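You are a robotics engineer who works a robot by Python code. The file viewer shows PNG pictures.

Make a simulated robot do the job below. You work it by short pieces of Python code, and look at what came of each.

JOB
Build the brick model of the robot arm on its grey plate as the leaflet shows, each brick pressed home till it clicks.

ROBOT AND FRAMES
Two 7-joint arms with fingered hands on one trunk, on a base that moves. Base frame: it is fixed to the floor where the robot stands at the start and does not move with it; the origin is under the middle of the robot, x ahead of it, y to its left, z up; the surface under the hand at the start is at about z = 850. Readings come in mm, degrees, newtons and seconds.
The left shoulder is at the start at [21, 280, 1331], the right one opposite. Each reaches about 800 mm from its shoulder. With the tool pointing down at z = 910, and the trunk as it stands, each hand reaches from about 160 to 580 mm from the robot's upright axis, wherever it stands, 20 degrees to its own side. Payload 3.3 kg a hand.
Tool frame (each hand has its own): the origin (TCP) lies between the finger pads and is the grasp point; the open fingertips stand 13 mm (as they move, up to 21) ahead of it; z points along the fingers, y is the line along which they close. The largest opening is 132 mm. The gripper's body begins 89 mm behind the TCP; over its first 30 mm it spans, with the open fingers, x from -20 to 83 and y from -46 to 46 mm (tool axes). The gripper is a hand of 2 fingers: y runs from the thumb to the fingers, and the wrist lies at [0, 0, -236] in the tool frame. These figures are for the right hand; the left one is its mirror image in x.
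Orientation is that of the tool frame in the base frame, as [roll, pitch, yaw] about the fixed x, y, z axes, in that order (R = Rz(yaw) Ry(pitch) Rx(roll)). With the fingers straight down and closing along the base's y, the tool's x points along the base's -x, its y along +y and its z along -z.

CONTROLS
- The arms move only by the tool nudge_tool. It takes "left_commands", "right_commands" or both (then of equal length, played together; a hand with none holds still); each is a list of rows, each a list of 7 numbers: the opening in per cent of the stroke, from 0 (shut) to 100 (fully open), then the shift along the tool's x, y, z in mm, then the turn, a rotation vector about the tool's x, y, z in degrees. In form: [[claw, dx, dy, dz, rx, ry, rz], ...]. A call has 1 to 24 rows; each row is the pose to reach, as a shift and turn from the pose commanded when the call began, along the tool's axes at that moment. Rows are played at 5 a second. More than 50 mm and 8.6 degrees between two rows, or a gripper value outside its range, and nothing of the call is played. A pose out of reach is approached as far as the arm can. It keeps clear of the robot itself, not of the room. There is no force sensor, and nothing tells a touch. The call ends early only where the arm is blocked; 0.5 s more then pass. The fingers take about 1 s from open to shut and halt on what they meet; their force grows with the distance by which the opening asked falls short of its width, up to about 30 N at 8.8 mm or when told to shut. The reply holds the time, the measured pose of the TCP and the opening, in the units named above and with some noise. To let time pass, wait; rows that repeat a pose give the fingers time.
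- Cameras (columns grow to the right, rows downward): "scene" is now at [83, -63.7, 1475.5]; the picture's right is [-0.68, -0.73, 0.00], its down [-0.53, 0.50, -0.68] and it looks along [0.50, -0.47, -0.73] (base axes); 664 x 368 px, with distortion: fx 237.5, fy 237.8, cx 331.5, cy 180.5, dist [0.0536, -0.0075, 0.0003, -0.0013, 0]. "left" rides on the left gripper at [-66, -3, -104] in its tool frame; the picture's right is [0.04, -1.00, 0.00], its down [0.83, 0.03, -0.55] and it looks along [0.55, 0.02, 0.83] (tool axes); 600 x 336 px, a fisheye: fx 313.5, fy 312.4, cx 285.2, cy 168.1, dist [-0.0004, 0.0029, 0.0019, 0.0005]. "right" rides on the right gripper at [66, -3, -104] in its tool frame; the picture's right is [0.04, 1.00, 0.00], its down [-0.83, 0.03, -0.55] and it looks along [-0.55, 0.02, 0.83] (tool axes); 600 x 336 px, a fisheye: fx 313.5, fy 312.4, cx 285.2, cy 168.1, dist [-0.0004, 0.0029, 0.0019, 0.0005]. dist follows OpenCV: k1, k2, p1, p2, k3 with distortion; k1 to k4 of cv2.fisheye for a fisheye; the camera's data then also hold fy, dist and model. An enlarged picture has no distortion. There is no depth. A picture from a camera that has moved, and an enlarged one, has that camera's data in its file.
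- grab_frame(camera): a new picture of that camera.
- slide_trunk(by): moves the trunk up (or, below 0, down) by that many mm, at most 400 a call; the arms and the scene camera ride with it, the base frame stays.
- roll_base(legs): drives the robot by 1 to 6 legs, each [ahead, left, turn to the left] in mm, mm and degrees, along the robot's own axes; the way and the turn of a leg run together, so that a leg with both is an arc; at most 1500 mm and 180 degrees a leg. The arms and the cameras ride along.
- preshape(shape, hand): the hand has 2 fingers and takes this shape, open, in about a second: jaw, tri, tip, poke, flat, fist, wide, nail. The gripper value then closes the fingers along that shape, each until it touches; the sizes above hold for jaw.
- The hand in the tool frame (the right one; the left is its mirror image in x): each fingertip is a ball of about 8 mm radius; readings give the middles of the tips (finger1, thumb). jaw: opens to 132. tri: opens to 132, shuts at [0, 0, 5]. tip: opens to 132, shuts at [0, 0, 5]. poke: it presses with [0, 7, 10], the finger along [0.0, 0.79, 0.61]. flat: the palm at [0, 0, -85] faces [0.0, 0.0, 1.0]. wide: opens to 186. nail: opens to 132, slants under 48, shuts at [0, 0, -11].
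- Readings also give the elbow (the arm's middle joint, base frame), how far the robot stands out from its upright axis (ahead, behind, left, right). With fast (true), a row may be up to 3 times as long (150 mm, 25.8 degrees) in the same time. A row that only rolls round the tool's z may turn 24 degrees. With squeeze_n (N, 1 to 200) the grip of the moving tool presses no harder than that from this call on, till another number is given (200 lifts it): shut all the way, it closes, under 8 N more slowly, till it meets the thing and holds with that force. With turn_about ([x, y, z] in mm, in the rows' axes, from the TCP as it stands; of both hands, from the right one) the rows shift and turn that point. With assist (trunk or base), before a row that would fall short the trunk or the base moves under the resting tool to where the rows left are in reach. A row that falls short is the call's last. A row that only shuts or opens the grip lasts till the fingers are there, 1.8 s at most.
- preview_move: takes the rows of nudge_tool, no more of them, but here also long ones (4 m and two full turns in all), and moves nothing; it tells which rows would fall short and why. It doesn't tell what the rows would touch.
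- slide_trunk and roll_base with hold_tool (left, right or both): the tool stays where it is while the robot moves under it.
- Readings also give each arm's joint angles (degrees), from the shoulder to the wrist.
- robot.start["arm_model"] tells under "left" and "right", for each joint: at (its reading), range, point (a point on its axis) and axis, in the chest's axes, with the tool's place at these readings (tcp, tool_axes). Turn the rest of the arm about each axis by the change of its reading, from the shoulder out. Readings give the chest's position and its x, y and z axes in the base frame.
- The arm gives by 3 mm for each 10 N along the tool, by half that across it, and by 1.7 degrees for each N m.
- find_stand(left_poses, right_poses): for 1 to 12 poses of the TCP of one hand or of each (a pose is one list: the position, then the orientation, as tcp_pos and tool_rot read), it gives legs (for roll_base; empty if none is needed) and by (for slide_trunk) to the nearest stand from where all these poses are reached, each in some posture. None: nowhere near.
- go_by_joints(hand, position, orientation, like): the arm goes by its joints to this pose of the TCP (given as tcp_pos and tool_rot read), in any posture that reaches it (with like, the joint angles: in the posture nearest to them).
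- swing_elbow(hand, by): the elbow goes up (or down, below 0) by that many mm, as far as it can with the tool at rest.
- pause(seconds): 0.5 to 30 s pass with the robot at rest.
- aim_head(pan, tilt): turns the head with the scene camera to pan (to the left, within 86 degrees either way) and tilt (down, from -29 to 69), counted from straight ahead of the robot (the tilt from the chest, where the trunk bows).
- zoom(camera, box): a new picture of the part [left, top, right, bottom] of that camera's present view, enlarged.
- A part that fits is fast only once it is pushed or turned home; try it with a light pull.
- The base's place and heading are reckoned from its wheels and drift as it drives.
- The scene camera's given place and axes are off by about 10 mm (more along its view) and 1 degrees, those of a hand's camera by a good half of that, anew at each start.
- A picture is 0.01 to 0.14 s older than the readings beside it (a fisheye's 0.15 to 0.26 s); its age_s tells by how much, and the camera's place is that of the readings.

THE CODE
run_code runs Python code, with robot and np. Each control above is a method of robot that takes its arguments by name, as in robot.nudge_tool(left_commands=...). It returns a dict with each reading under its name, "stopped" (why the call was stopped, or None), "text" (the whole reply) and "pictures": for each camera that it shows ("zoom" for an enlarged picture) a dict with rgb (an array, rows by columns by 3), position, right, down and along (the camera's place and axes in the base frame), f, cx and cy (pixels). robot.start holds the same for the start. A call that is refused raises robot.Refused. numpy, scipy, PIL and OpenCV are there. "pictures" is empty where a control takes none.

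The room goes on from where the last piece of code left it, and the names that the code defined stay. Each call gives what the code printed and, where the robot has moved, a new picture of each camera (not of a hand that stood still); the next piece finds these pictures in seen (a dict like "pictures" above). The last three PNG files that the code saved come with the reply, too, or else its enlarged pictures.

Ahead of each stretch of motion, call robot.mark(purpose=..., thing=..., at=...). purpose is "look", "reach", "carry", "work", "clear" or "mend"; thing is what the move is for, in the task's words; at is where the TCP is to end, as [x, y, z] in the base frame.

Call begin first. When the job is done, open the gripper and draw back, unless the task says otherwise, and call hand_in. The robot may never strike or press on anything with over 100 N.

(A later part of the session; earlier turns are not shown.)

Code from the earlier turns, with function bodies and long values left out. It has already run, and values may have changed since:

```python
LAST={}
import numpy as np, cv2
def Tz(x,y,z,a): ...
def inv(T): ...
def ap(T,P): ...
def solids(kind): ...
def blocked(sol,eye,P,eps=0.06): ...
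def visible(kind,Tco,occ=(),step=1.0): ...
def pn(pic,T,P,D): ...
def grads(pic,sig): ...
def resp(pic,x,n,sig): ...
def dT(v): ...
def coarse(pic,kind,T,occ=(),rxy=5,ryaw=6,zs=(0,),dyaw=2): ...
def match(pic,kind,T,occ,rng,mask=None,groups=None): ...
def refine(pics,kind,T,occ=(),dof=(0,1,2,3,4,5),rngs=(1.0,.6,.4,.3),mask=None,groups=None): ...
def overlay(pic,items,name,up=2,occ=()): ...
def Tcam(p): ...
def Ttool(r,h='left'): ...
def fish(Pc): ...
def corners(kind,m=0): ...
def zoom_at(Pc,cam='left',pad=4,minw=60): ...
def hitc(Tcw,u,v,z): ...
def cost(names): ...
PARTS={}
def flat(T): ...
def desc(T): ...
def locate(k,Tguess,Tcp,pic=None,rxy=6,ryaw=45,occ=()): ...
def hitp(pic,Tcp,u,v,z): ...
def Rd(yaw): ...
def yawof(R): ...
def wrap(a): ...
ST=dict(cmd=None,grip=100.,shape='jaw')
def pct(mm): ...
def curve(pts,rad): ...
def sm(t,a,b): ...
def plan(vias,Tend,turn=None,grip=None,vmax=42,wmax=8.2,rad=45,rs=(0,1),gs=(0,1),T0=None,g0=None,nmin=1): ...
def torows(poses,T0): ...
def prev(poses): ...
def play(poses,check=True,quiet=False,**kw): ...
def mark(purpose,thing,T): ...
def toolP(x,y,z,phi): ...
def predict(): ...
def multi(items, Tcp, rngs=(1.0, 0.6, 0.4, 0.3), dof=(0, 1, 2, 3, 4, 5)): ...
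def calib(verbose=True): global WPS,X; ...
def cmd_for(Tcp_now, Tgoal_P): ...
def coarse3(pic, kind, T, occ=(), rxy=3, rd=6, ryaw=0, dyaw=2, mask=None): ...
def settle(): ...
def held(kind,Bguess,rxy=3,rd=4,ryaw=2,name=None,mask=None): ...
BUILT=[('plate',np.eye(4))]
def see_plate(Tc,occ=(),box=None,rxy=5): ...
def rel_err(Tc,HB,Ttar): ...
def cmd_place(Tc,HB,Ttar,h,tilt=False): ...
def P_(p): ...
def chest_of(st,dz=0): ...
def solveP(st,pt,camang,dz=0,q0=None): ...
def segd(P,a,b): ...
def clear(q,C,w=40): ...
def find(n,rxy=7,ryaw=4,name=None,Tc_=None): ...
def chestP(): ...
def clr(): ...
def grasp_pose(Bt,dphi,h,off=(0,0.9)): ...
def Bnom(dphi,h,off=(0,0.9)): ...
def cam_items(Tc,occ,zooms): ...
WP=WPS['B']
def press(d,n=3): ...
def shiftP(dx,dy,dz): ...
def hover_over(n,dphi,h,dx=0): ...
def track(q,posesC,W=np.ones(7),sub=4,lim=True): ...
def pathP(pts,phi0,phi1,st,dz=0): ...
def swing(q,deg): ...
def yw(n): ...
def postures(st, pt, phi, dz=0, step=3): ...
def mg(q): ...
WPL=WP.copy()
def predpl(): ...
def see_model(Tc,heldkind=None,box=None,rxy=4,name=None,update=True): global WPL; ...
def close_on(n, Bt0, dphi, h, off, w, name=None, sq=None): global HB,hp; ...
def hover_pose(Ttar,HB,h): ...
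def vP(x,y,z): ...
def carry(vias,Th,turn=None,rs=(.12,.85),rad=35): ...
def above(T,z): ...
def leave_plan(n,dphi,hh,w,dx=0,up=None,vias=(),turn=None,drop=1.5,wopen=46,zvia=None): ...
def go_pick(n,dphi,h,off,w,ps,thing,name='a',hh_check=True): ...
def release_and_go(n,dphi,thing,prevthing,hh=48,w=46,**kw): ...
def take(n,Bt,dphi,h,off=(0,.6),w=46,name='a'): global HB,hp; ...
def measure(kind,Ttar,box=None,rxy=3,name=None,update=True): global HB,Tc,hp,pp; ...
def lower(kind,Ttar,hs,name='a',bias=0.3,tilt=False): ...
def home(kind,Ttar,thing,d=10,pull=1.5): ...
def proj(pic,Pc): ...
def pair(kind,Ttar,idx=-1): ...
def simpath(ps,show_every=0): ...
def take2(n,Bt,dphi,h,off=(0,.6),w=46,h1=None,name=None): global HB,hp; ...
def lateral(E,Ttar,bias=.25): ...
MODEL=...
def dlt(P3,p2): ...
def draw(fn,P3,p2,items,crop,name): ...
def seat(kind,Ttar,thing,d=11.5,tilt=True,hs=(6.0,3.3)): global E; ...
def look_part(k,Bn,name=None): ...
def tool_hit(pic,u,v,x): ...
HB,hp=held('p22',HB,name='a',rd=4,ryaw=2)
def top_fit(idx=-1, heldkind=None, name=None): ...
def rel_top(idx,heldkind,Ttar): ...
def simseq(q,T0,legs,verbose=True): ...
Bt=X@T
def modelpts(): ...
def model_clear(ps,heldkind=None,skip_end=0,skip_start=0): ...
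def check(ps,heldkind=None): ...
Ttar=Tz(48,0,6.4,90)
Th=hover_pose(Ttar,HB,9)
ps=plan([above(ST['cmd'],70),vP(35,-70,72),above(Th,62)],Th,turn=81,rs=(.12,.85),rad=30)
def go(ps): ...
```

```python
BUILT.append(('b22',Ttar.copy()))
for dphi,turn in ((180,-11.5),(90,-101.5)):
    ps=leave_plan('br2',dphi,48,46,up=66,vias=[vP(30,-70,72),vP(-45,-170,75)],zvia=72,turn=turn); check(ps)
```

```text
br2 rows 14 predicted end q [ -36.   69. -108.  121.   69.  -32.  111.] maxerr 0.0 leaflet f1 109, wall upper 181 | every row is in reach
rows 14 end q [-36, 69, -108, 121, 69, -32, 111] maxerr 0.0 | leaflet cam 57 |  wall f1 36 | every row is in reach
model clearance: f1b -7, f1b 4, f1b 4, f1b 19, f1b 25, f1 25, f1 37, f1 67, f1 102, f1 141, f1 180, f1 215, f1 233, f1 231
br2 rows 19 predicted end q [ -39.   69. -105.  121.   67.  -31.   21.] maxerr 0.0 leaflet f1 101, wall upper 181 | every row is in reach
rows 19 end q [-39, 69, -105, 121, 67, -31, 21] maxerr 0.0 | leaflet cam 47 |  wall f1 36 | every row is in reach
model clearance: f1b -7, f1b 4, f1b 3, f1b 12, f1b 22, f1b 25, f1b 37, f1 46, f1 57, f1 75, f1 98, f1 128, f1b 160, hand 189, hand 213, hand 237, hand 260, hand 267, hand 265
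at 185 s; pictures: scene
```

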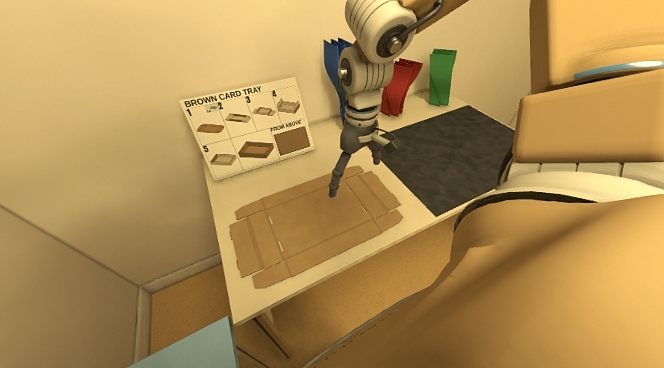

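```python
Bt=release_and_go('br2',180,'second brown 2x2 brick','brown 2x2 brick',up=66,vias=[vP(30,-70,72),vP(-45,-170,75)],zvia=72,turn=-11.5)
```

```text
br2 rows 14 predicted end q [ -36.   69. -108.  121.   69.  -32.  111.] maxerr 0.0 leaflet f1 109, wall upper 181 | every row is in reach
t 189.0 rows 12 err(tool) [-0.23, -1.59, -0.78, 0.2, 0.2, -0.07] w 44.9 tips [[0.1, 31.1, 5.5], [0.7, -30.9, 4.7]] q [-36.7, 68.6, -107.5, 120.1, 68.4, -31.4, 110.7]
leaflet f1 111, wall upper 182 elbow [  24. -139.  425.]
br2 [-34.11, -322.69, -0.24, -0.0, 0.0, -11.32] moved [-1.2 -1.5 -0.2] {'med': 0.5, 'n': 541, 'frac': 0.99}
in tool [1.02, 1.0, 49.12, -179.8, 0.3, 179.89]
at 189 s; pictures: scene, left, b.png
```

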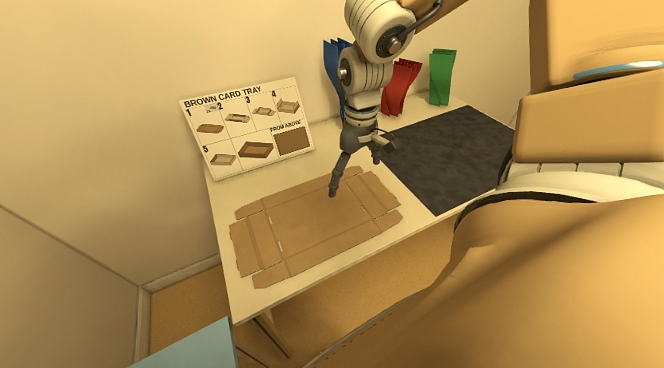

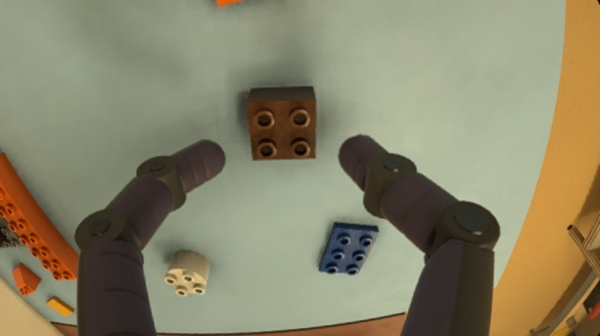

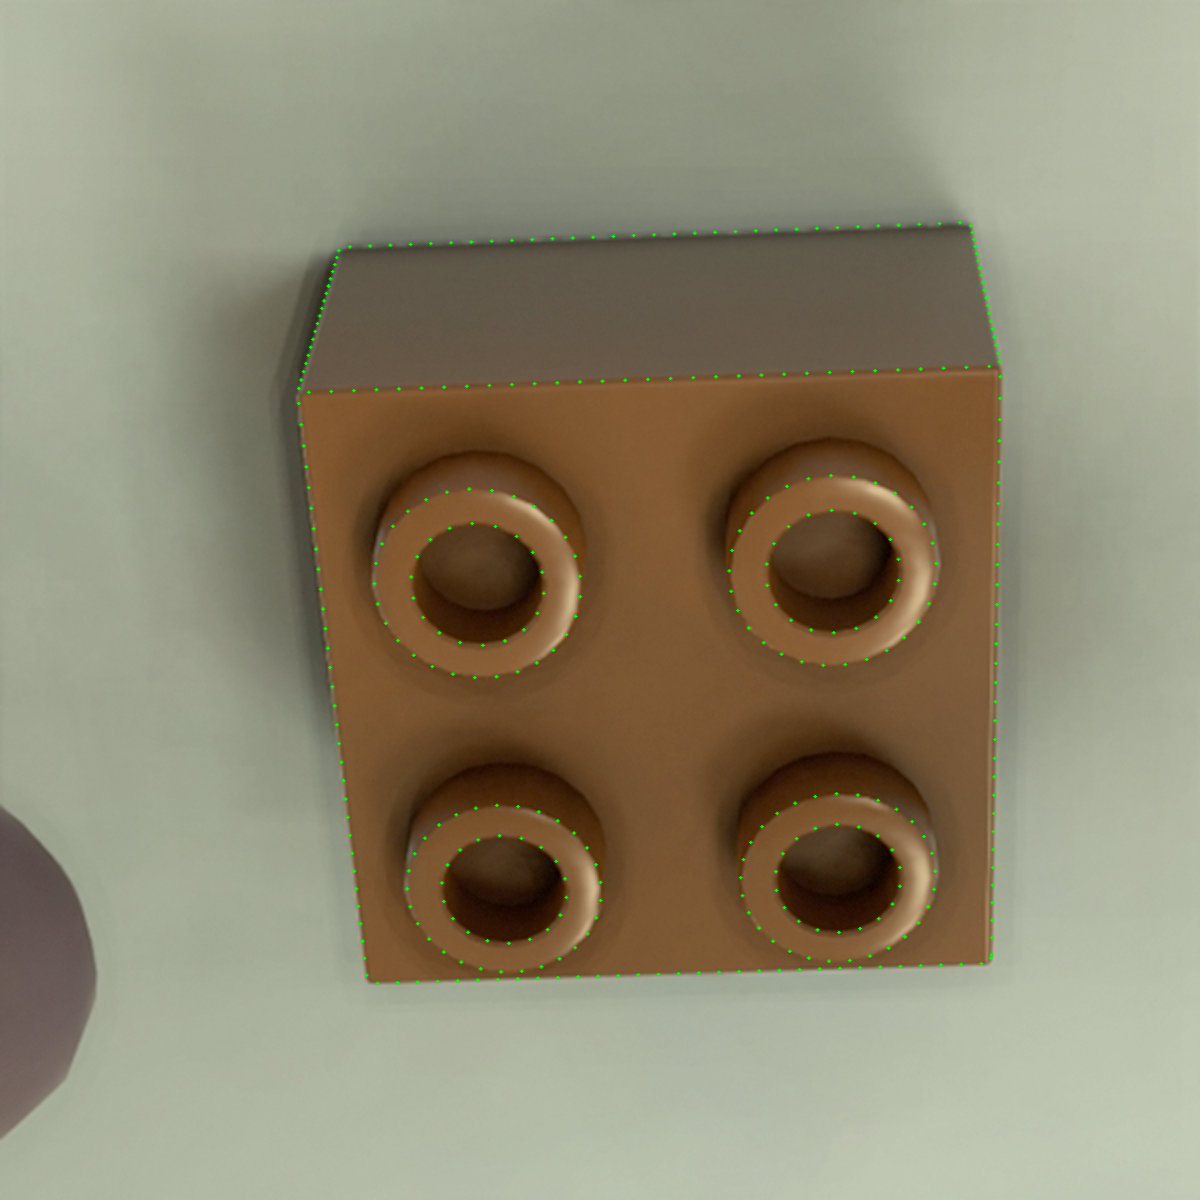

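```python
take('br2',Bt,180,18,name=None); assert 22<LAST['left_grip_width']<32
PARTS.pop('br2'); Ttar=Tz(48,0,25.6,0); Th=hover_pose(Ttar,HB,9); print(desc(inv(WP)@Th))
ps=plan([above(ST['cmd'],68),vP(-45,-170,78),vP(35,-70,80),above(Th,78)],Th,turn=11,rs=(.12,.85),rad=30); check(ps,'b22')
mark('carry','second brown 2x2 brick',Th); go(ps)
E=measure('b22',Ttar,name='a',rxy=5)
```

```text
t 192.1 rows 5 err(tool) [-0.3, -0.09, -0.9, 0.2, 0.3, 0.04] w 28.2 tips [[0.0, 22.2, 3.8], [-0.1, -18.5, 3.8]] q [-33.6, 66.3, -105.6, 113.5, 61.2, -32.7, 117.7]
held in tool [-1.21, 2.05, 15.76, 179.24, 0.51, -179.89] {'med': 0.55, 'n': 534, 'frac': 0.99}
width 28.2
[47.85, -0.16, 50.36, 180.0, 0.0, 179.95]
rows 12 end q [-21, 99, -80, 84, 12, 14, 169] maxerr 0.0 | leaflet cam 53 |  wall f1 37 | every row is in reach
model clearance: f1 229, f1 227, f1 193, f1 155, f1 115, f1 77, f1 46, f1 29, f1 37, held 31, held 16, held 3
t 196.1 rows 12 err(tool) [-1.09, 0.37, -1.92, -0.0, 0.1, -0.02] w 28.2 tips [[0.0, 22.2, 3.8], [-0.1, -18.5, 3.8]] q [-22.7, 99.1, -80.0, 83.6, 13.4, 14.5, 169.6]
leaflet wrist 111, wall f1 37 elbow [107. -86. 538.]
plate {'med': 0.27, 'n': 1422, 'frac': 0.85} f 598.2
plate in table frame [1.19, 2.7, -0.19, 0.05, 0.11, -0.02]
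held in tool [-0.67, 2.25, 16.56, 179.45, 0.1, -179.63] {'med': 0.53, 'n': 535, 'frac': 0.99}
>>> brick rel target [0.24, -0.23, 10.4, -0.59, -0.11, -0.38]  cmd-read [-1.0, 0.33, -1.92, -0.0, 0.1, -0.02]
at 197 s; pictures: scene, left, a.png
```

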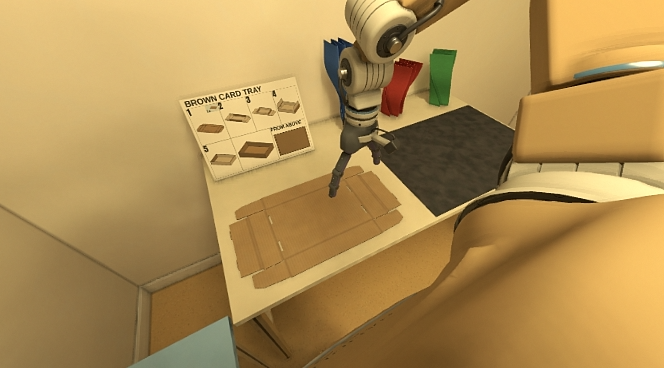

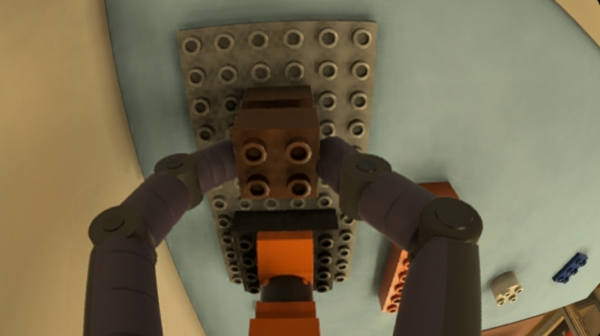

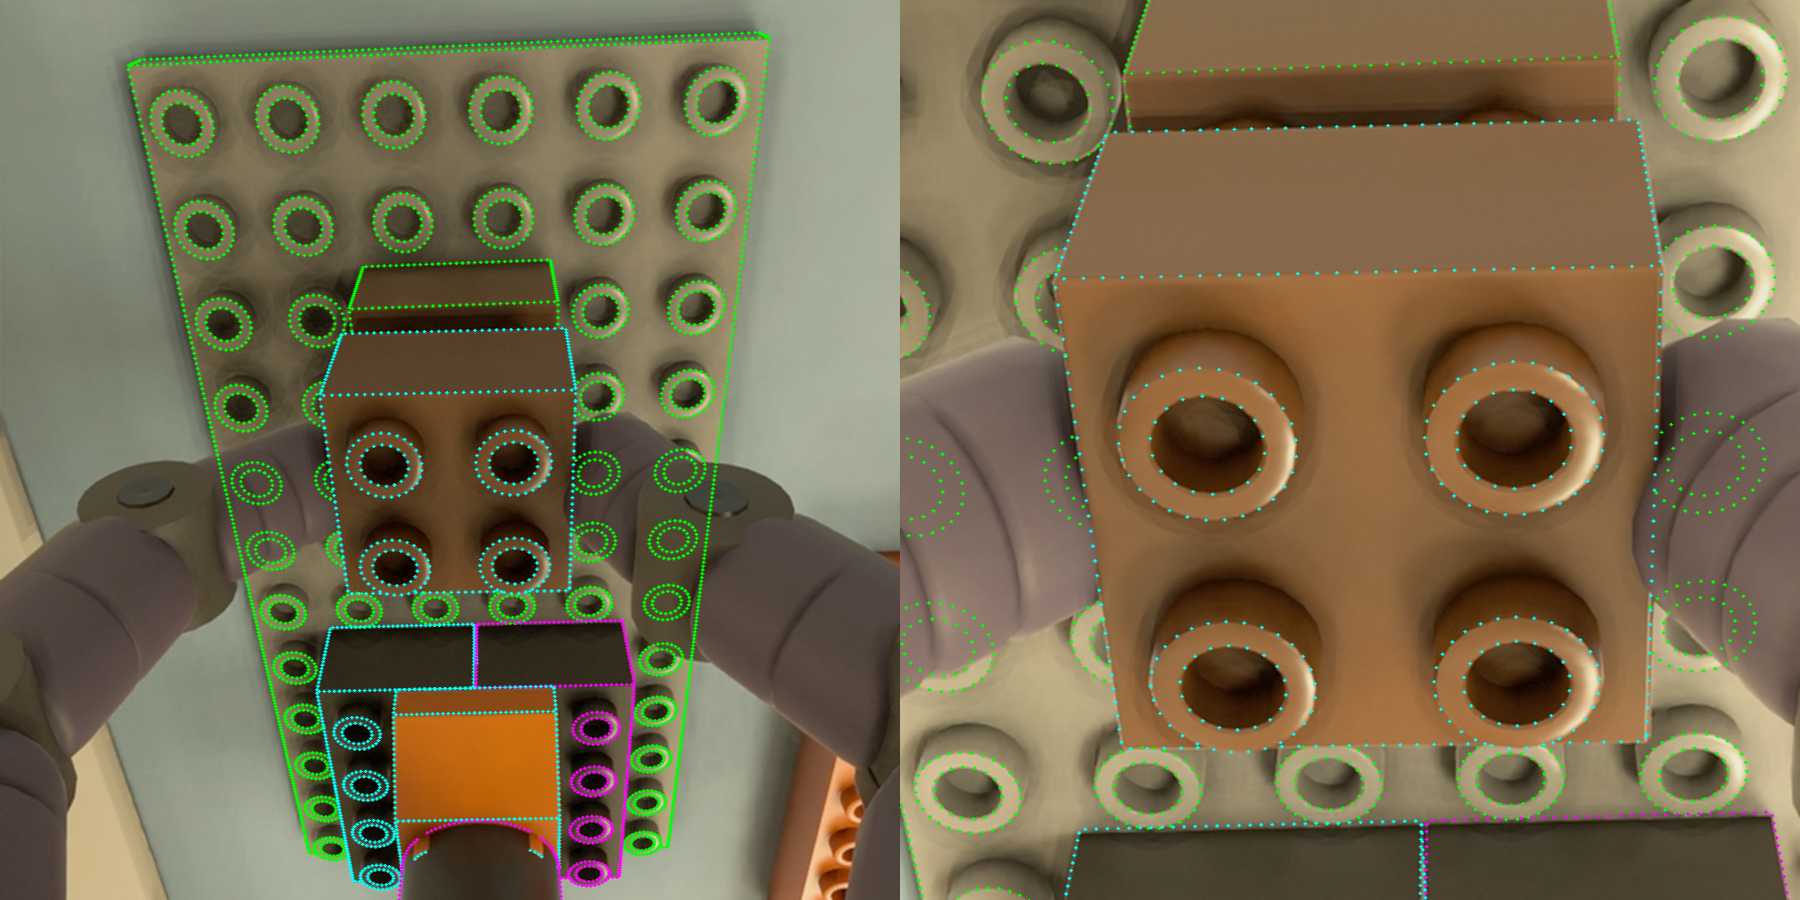

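```python
seat('b22',Ttar,'second brown 2x2 brick',hs=(6.5,3.3),d=12)
```

```text
t 197.7 rows 2 err(tool) [-0.02, -1.63, -1.66, -0.11, 0.2, -0.13] w 28.3 tips [[0.0, 22.2, 3.8], [-0.1, -18.5, 3.8]] q [-22.5, 98.0, -79.4, 83.4, 12.5, 13.1, 169.6]
plate {'med': 0.26, 'n': 1430, 'frac': 0.86} f 578.4
plate in table frame [0.32, 2.07, -0.84, 0.15, 0.08, -0.02]
held in tool [-0.67, 2.38, 16.44, 179.86, 0.17, -179.58] {'med': 0.47, 'n': 535, 'frac': 0.99}
>>> brick rel target [-0.4, -1.13, 3.68, 0.51, 0.06, 0.06]  cmd-read [-0.02, -1.63, -1.56, -0.21, 0.2, -0.13]
lateral 1.1335836236393189
t 198.8 rows 2 err(tool) [0.27, 0.53, -2.22, -0.11, 0.2, -0.19] w 28.4 tips [[0.0, 22.2, 3.8], [-0.1, -18.5, 3.8]] q [-22.5, 97.7, -79.3, 82.8, 12.3, 13.4, 169.5]
plate {'med': 0.27, 'n': 1453, 'frac': 0.86} f 585.7
plate in table frame [0.15, 3.96, 0.1, 0.17, 0.09, 0.02]
held in tool [-0.7, 2.46, 16.3, 179.44, 0.39, -179.51] {'med': 0.45, 'n': 534, 'frac': 0.99}
>>> brick rel target [-0.37, 0.24, 2.78, 0.06, -0.17, -0.05]  cmd-read [0.24, 0.44, -2.12, -0.21, 0.2, -0.19]
lateral 0.26772783493465024
t 200.3 rows 3 err(tool) [-0.76, -1.11, -10.54, -0.21, 0.29, -0.09] w 28.9 tips [[0.0, 22.2, 3.8], [0.2, -18.9, 2.8]] q [-22.2, 96.2, -78.7, 81.0, 11.3, 13.9, 169.1]
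plate {'med': 0.27, 'n': 1448, 'frac': 0.86} f 577.1
plate in table frame [1.13, 2.26, 1.11, 0.01, 0.08, -0.01]
held in tool [-0.85, 2.48, 14.71, 179.41, 0.35, -179.61] {'med': 0.47, 'n': 488, 'frac': 0.99}
>>> brick rel target [-0.27, 0.2, -0.35, 0.2, -0.02, -0.02]  cmd-read [-0.67, -1.15, -10.44, -0.21, 0.29, -0.09]
t 201.6 rows 2 err(tool) [0.4, -0.73, -0.41, -0.01, 0.1, -0.19] w 29.0 tips [[0.0, 22.2, 3.8], [0.1, -18.6, 3.4]] q [-22.4, 97.1, -79.3, 82.3, 12.2, 13.4, 169.4]
plate {'med': 0.28, 'n': 1455, 'frac': 0.86} f 572.4
plate in table frame [-0.3, 2.54, 0.74, 0.04, 0.08, 0.07]
held in tool [-0.73, 2.48, 16.25, 179.69, 0.22, -179.53] {'med': 0.5, 'n': 491, 'frac': 0.99}
>>> brick rel target [-0.32, 0.25, -0.41, 0.25, 0.01, -0.08]  cmd-read [0.67, -0.85, -0.51, -0.01, 0.2, -0.19]
PULLED
at 202 s; pictures: scene, left, a.png, b.png
```

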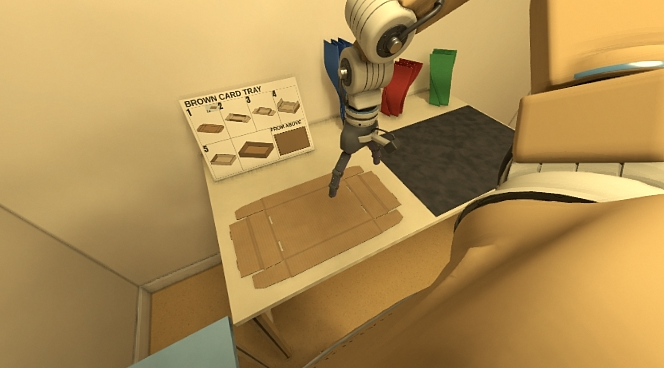

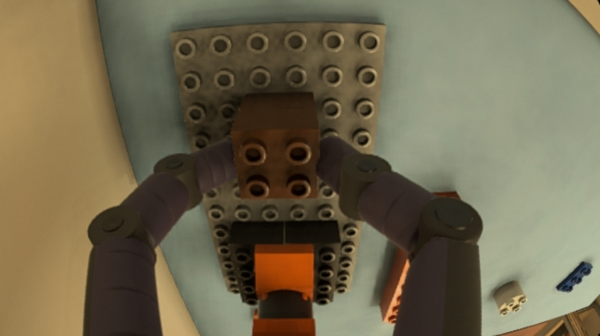

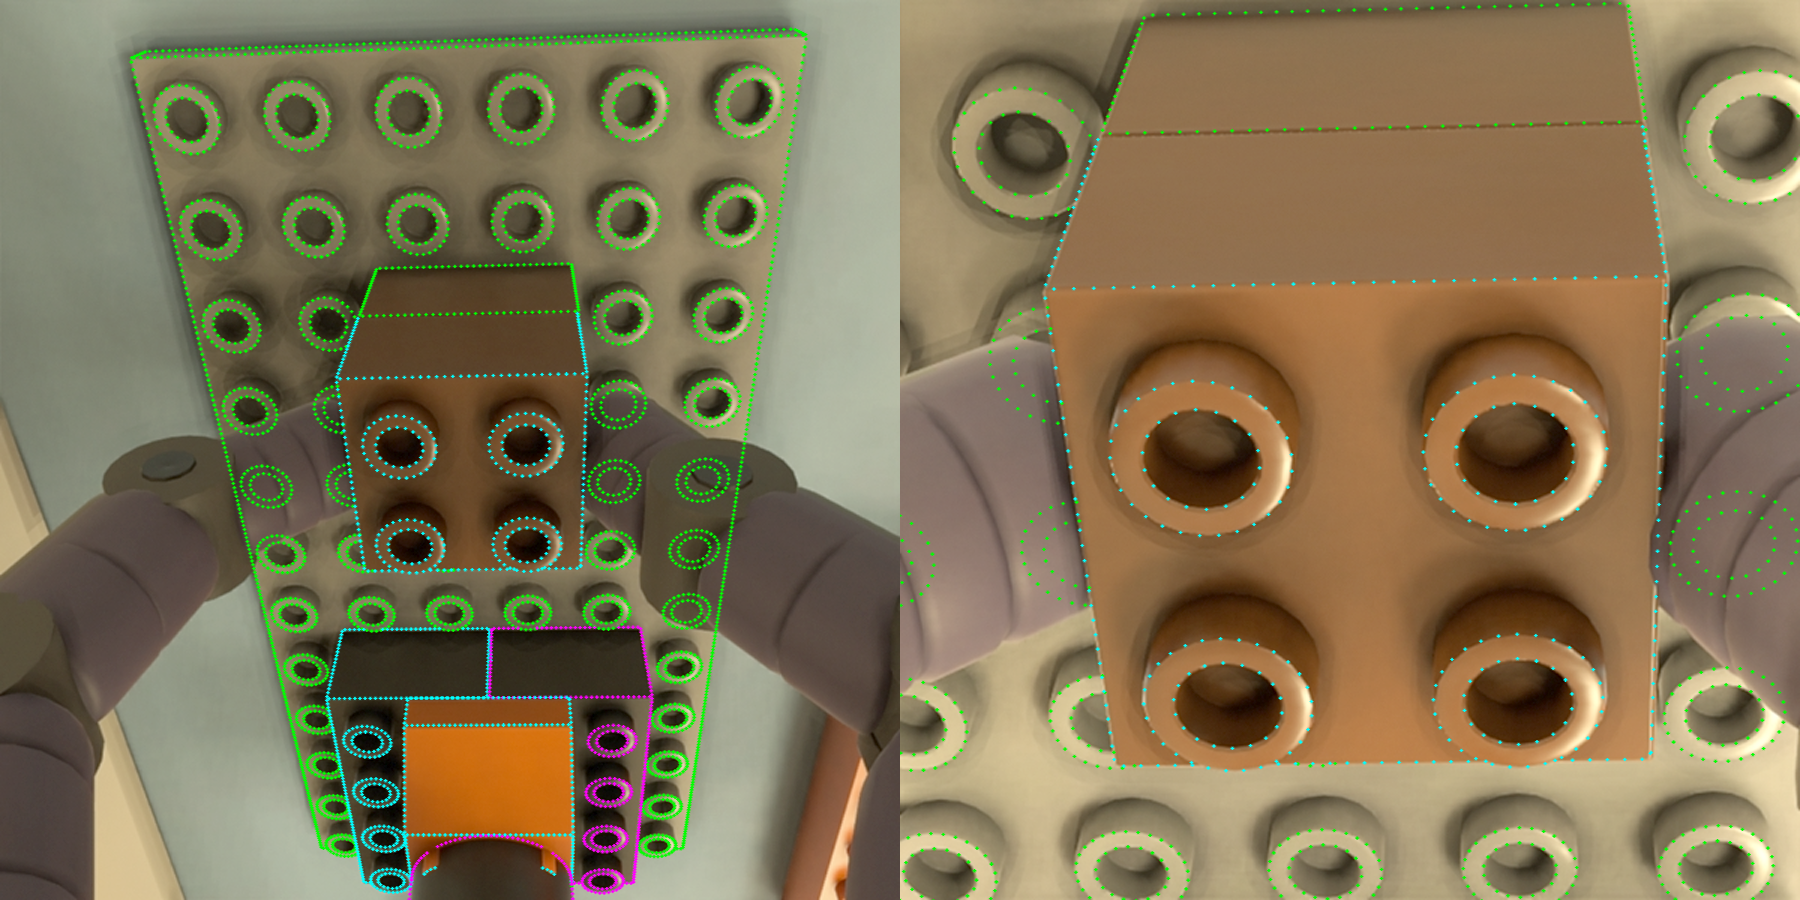

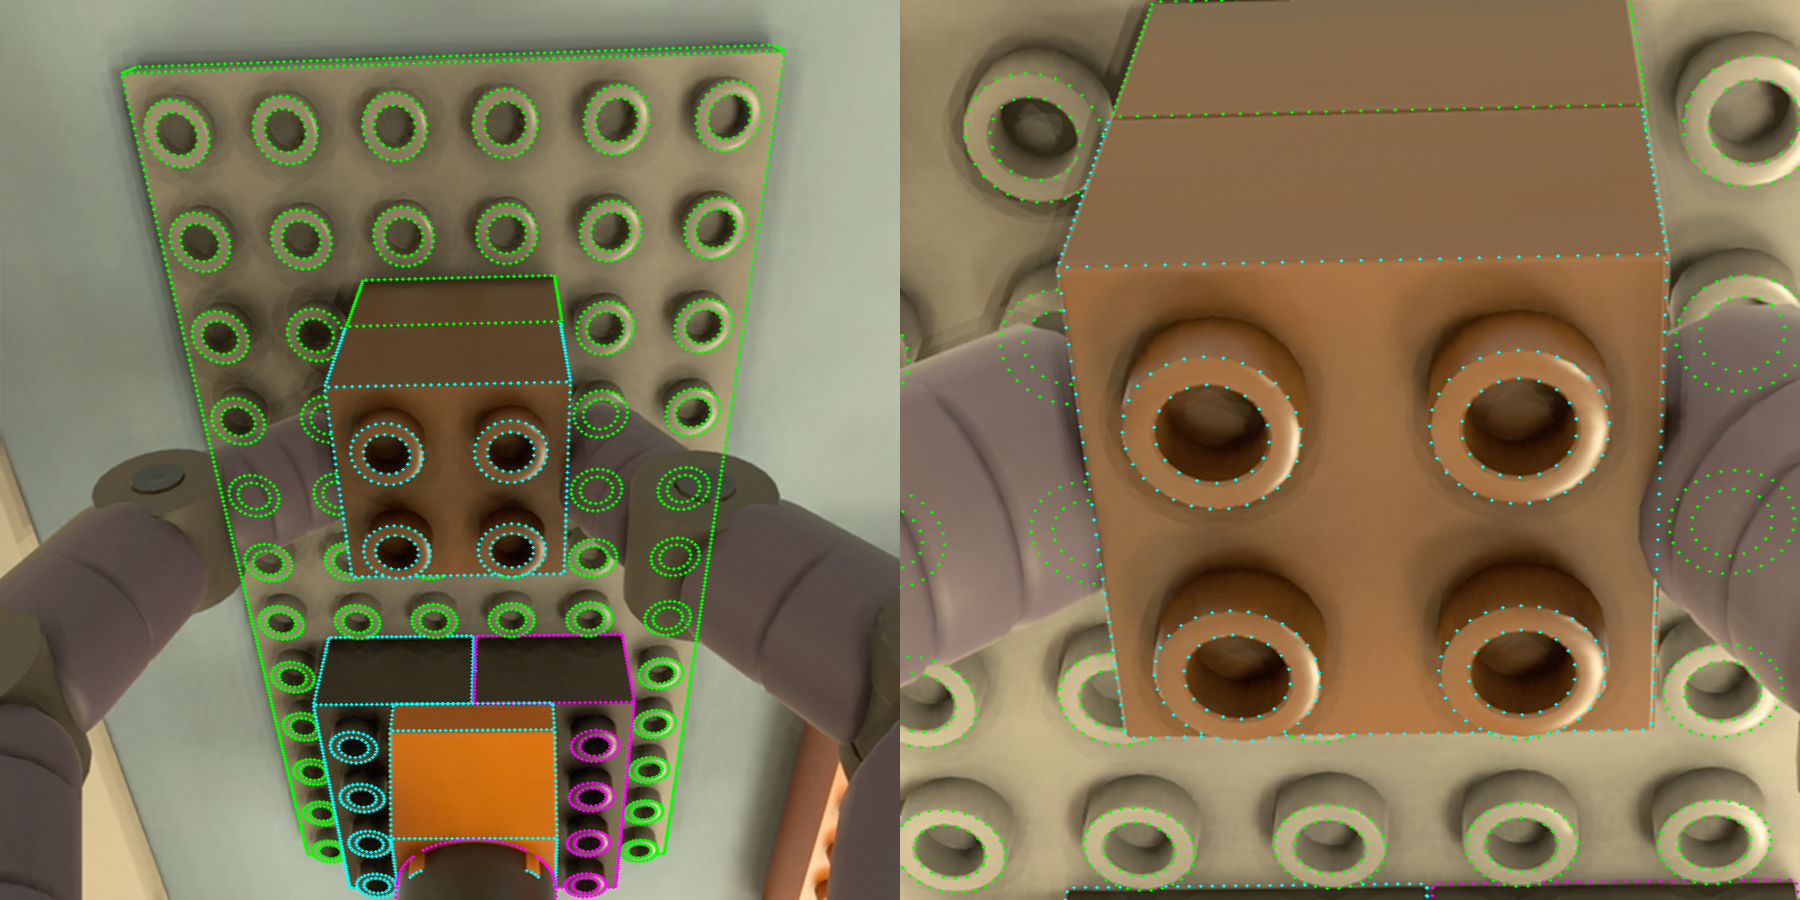

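```python
BUILT.append(('b22',Ttar.copy()))
kw=dict(up=84,vias=[vP(40,-75,88),vP(-20,-135,86)],zvia=72,turn=4.3,drop=0.5)
ps=leave_plan('white',180,48,46,**kw); check(ps)
```

```text
white rows 13 predicted end q [ -40.   71. -115.   90.   66.  -15.  156.] maxerr 0.0 leaflet upper 137, wall upper 174 | every row is in reach
rows 13 end q [-40, 71, -115, 90, 66, -15, 156] maxerr 0.0 | leaflet cam 56 |  wall f1 36 | every row is in reach
model clearance: f1b -8, f1b 3, f1b 3, f1b 17, f1b 22, f1 31, f1 36, f1 59, f1 84, f1 110, f1 142, f1 153, f1 149
at 202 s; pictures: scene
```

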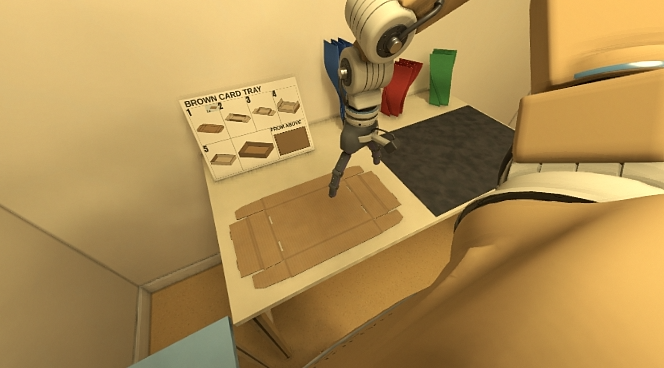

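```python
Bt=release_and_go('white',180,'white round brick','second brown 2x2 brick',**kw)
```

```text
white rows 13 predicted end q [ -40.   71. -115.   90.   66.  -15.  156.] maxerr 0.0 leaflet upper 137, wall upper 174 | every row is in reach
t 206.2 rows 11 err(tool) [0.46, -0.87, -0.98, 0.1, 0.1, 0.14] w 45.2 tips [[0.5, 30.9, 5.8], [-0.3, -31.9, 4.8]] q [-40.3, 70.8, -114.8, 88.8, 66.5, -14.0, 157.2]
leaflet upper 140, wall upper 178 elbow [  21. -133.  441.]
white [-137.58, -222.86, -1.07, 0.0, 0.0, 4.03] moved [-0.6  2.  -1.1] {'med': 0.41, 'n': 492, 'frac': 1.0}
in tool [0.02, 3.95, 50.04, -179.9, 0.1, -179.86]
at 207 s; pictures: scene, left, b.png
```

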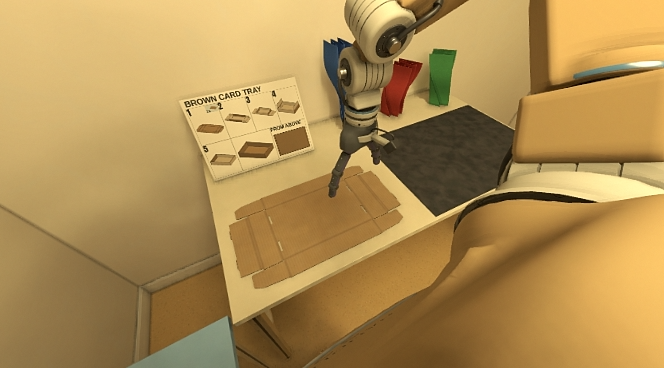

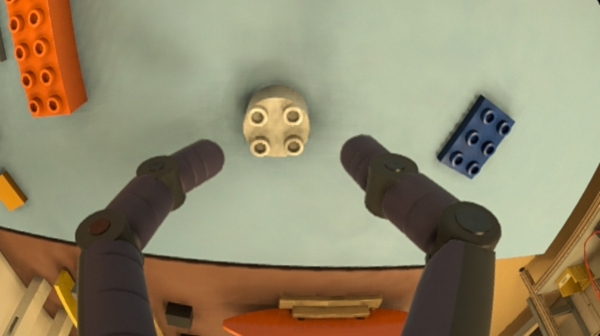

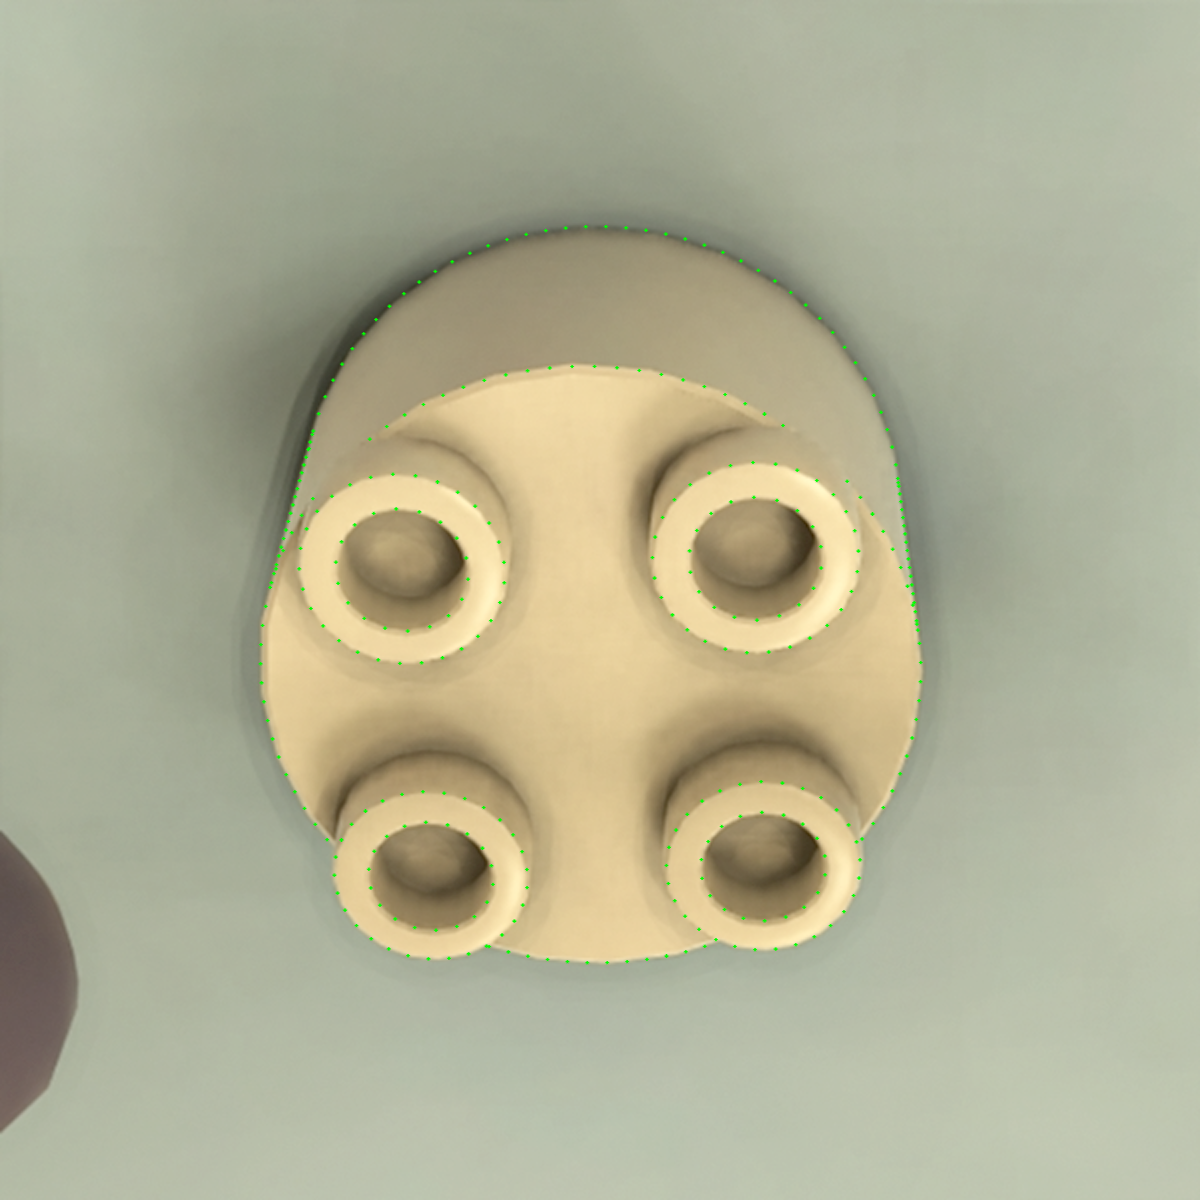

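```python
take2('white',Bt,180,18,name='a'); assert 22<LAST['left_grip_width']<32
PARTS.pop('white'); Ttar=Tz(48,0,44.8,0); Th=hover_pose(Ttar,HB,9); print(desc(inv(WP)@Th))
ps=plan([above(ST['cmd'],68),vP(-20,-135,92),vP(42,-75,98),above(Th,98)],Th,turn=-4,rs=(.12,.85),rad=30); check(ps,'round')
```

```text
t 207.7 rows 3 err(tool) [0.66, -0.49, -3.22, 0.2, 0.1, 0.0] w 45.2 tips [[0.5, 30.9, 5.8], [-0.3, -31.9, 4.8]] q [-38.3, 67.7, -112.5, 82.6, 61.2, -13.7, 161.2]
before closing [0.1, 0.6, 19.4, 180.0, -0.0, -179.94] {'med': 0.55, 'n': 490, 'frac': 1.0}
t 209.6 rows 3 err(tool) [0.27, -0.08, -0.62, 0.1, 0.1, -0.06] w 27.4 tips [[-0.3, 20.3, 5.1], [0.3, -21.2, 3.8]] q [-38.2, 67.6, -112.4, 82.4, 61.0, -13.8, 161.3]
held in tool [0.23, 0.99, 16.62, 179.88, -0.19, 179.07] {'med': 0.58, 'n': 480, 'frac': 0.98}
width 27.4
[49.35, 1.27, 70.42, 180.0, 0.0, 179.06]
rows 11 end q [-22, 103, -81, 87, 13, 15, 169] maxerr 0.0 | leaflet cam 55 |  wall f1 35 | every row is in reach
model clearance: f1 144, f1 147, f1 122, f1 92, f1 68, f1 44, f1 35, f1b 38, held 31, held 17, held 3
at 210 s; pictures: scene, left, a.png
```

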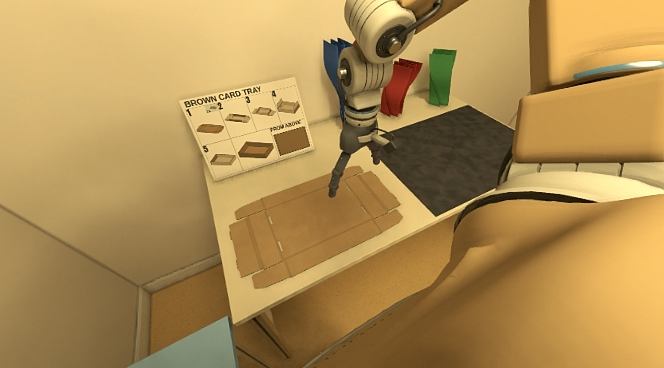

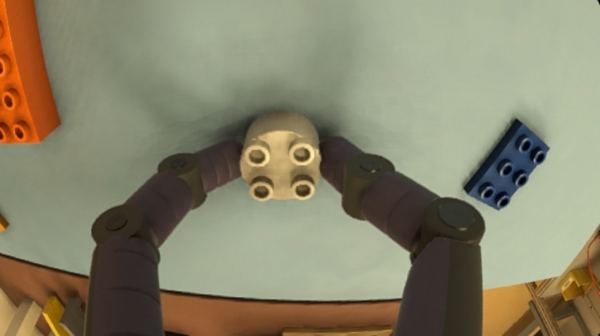

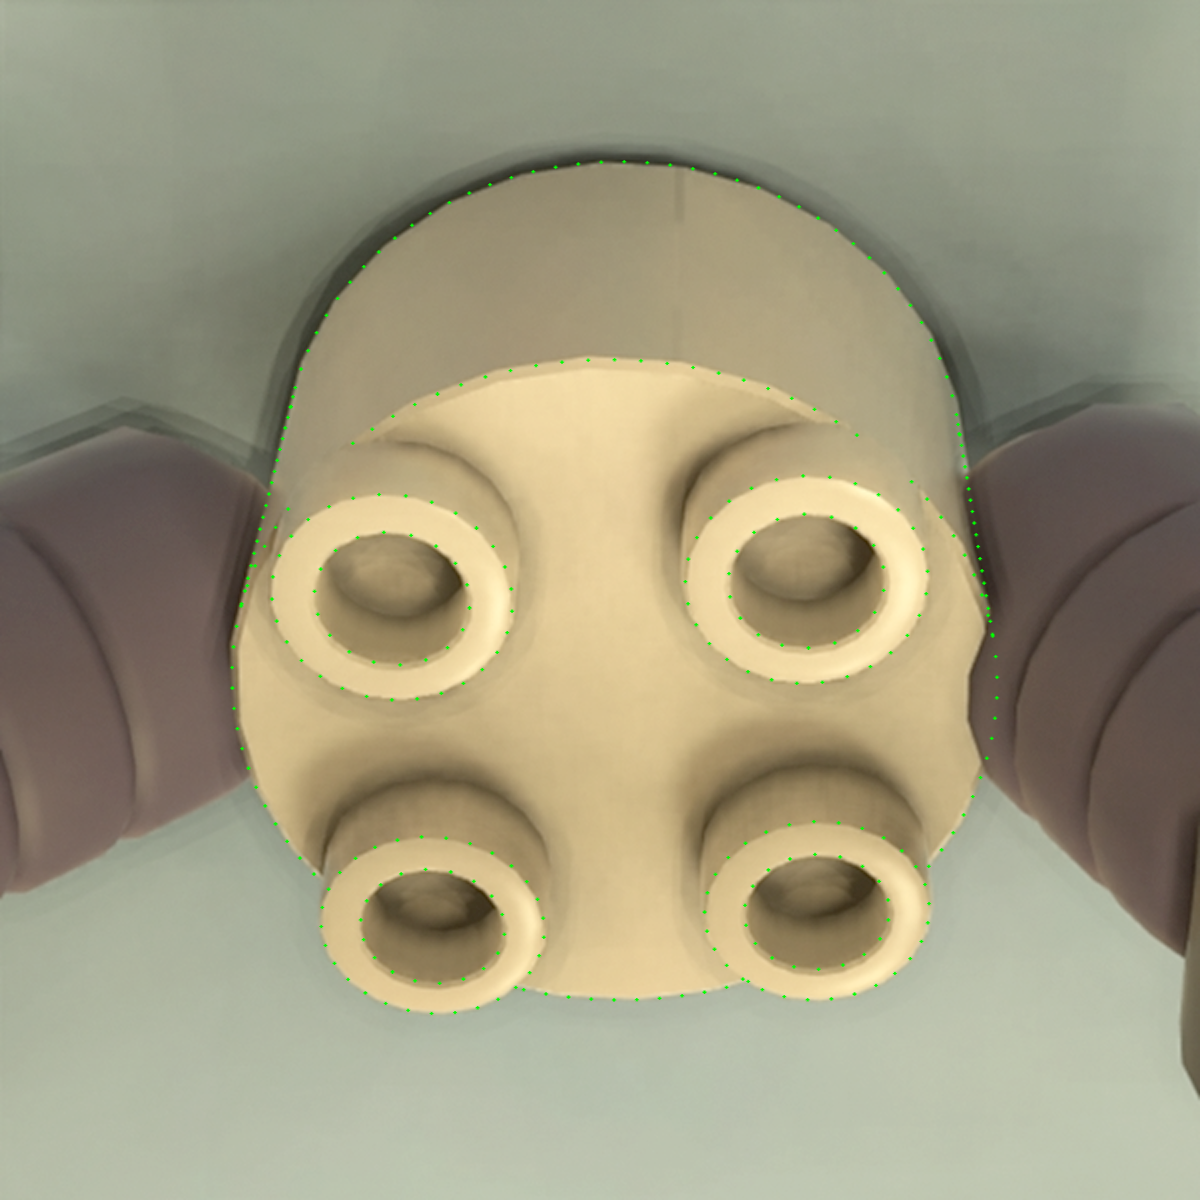

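```python
mark('carry','white round brick',Th); go(ps)
E=measure('round',Ttar,name='a',rxy=5)
```

```text
t 213.5 rows 11 err(tool) [-0.54, -0.43, 0.84, 0.3, 0.0, -0.11] w 27.5 tips [[-0.3, 20.3, 5.1], [0.3, -21.2, 3.8]] q [-22.8, 102.4, -81.6, 86.2, 15.3, 15.3, 169.7]
leaflet wrist 116, wall f1 37 elbow [117. -85. 553.]
plate {'med': 0.25, 'n': 1371, 'frac': 0.85} f 629.6
plate in table frame [0.29, 2.63, -0.78, -0.03, 0.05, 0.08]
held in tool [0.2, 1.0, 16.68, 179.53, -0.13, 178.0] {'med': 0.58, 'n': 468, 'frac': 0.96}
>>> brick rel target [1.35, -0.98, 8.8, -0.74, 0.09, 1.18]  cmd-read [-0.54, -0.43, 0.94, 0.3, 0.0, -0.21]
at 214 s; pictures: scene, left, a.png
```

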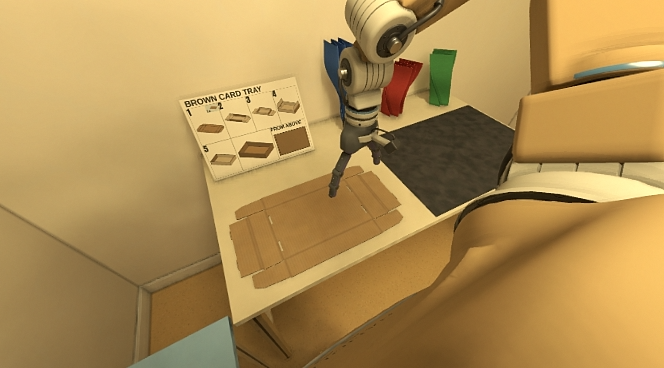

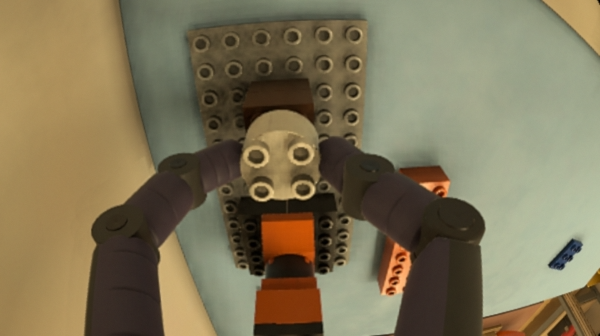

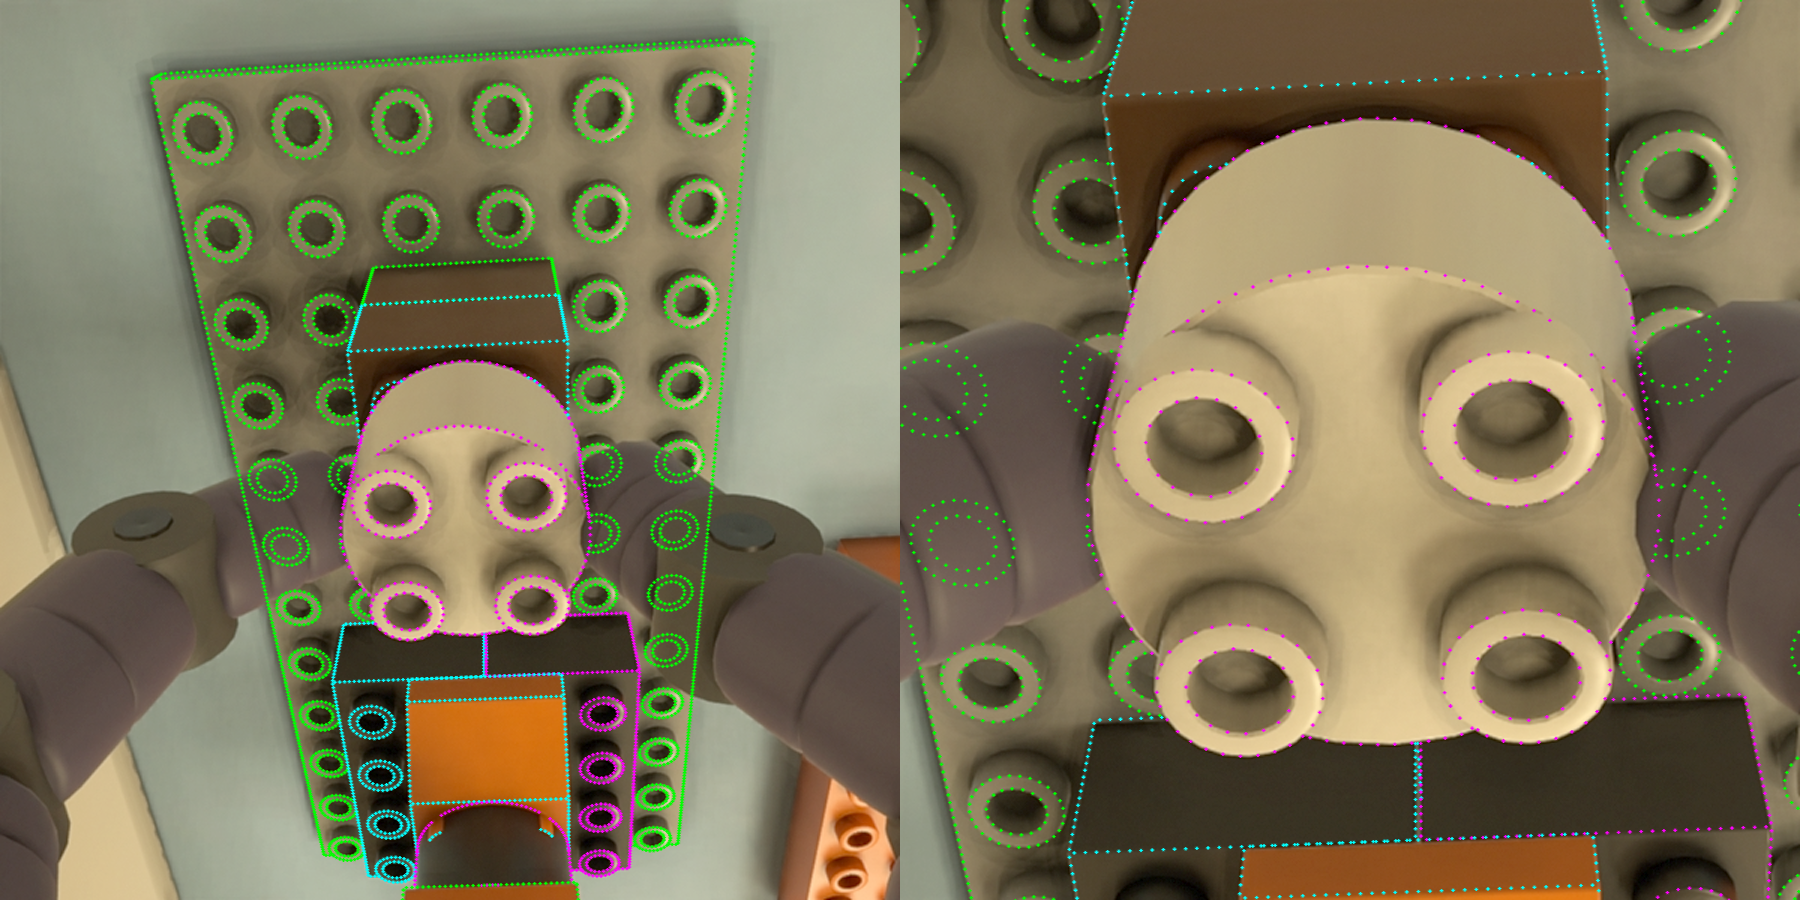

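```python
seat('round',Ttar,'white round brick',hs=(6.5,3.6),d=12)
```

```text
t 215.0 rows 2 err(tool) [0.6, 0.06, 0.43, 0.34, 0.16, 0.11] w 27.5 tips [[-0.3, 20.3, 5.1], [0.3, -21.2, 3.8]] q [-22.9, 101.5, -81.5, 85.8, 15.4, 14.0, 168.2]
plate {'med': 0.26, 'n': 1358, 'frac': 0.85} f 607.1
plate in table frame [-0.29, 2.92, -0.55, -0.07, -0.01, -0.1]
held in tool [0.19, 0.98, 16.71, 179.46, -0.09, 177.9] {'med': 0.57, 'n': 459, 'frac': 0.95}
>>> brick rel target [-0.83, 0.36, 4.12, 0.04, 0.18, -0.04]  cmd-read [0.6, 0.06, 0.13, 0.24, 0.16, 0.11]
lateral 0.675966971978695
t 216.4 rows 2 err(tool) [0.91, 0.83, -0.18, 0.24, 0.16, 0.15] w 27.5 tips [[-0.3, 20.3, 5.1], [0.3, -21.2, 3.8]] q [-22.9, 101.4, -81.4, 85.7, 15.2, 13.9, 168.1]
plate {'med': 0.26, 'n': 1362, 'frac': 0.85} f 609.9
plate in table frame [-1.06, 3.41, -0.47, -0.06, 0.0, 0.06]
held in tool [0.04, 1.03, 16.6, 179.42, 0.35, 177.75] {'med': 0.59, 'n': 465, 'frac': 0.97}
>>> brick rel target [-0.26, 0.07, 3.47, -0.01, -0.28, -0.05]  cmd-read [1.5, 0.67, -0.28, 0.24, 0.16, 0.15]
lateral 0.06296805281853374
t 217.8 rows 3 err(tool) [0.73, 0.57, -7.88, -0.06, 0.36, 0.05] w 28.2 tips [[0.3, 21.1, 3.8], [-0.1, -19.7, 2.4]] q [-22.7, 100.0, -80.7, 84.3, 14.1, 14.0, 167.8]
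plate {'med': 0.27, 'n': 1369, 'frac': 0.84} f 604.1
plate in table frame [-0.33, 3.48, 0.32, 0.03, 0.03, 0.18]
held in tool [0.15, 1.3, 15.26, 179.31, 0.16, 177.69] {'med': 0.62, 'n': 466, 'frac': 0.97}
>>> brick rel target [-0.32, 0.13, -0.35, 0.09, 0.08, -0.01]  cmd-read [0.64, 0.61, -7.88, -0.06, 0.36, 0.05]
t 219.1 rows 2 err(tool) [1.96, 0.02, -1.06, 0.14, 0.06, 0.15] w 27.9 tips [[-0.2, 21.0, 5.1], [-0.1, -19.7, 2.4]] q [-22.7, 101.2, -81.5, 85.8, 15.0, 13.7, 168.0]
plate {'med': 0.25, 'n': 1309, 'frac': 0.82} f 603.6
plate in table frame [-0.58, 3.17, 1.74, -0.11, -0.82, 0.27]
held in tool [-0.06, 1.15, 16.44, 179.33, 0.78, 177.62] {'med': 0.6, 'n': 467, 'frac': 0.97}
>>> brick rel target [-0.23, 0.12, -0.17, 0.04, 0.02, -0.04]  cmd-read [1.77, 0.55, -1.05, 0.14, 0.06, 0.05]
PULLED
at 220 s; pictures: scene, left, a.png, b.png
```

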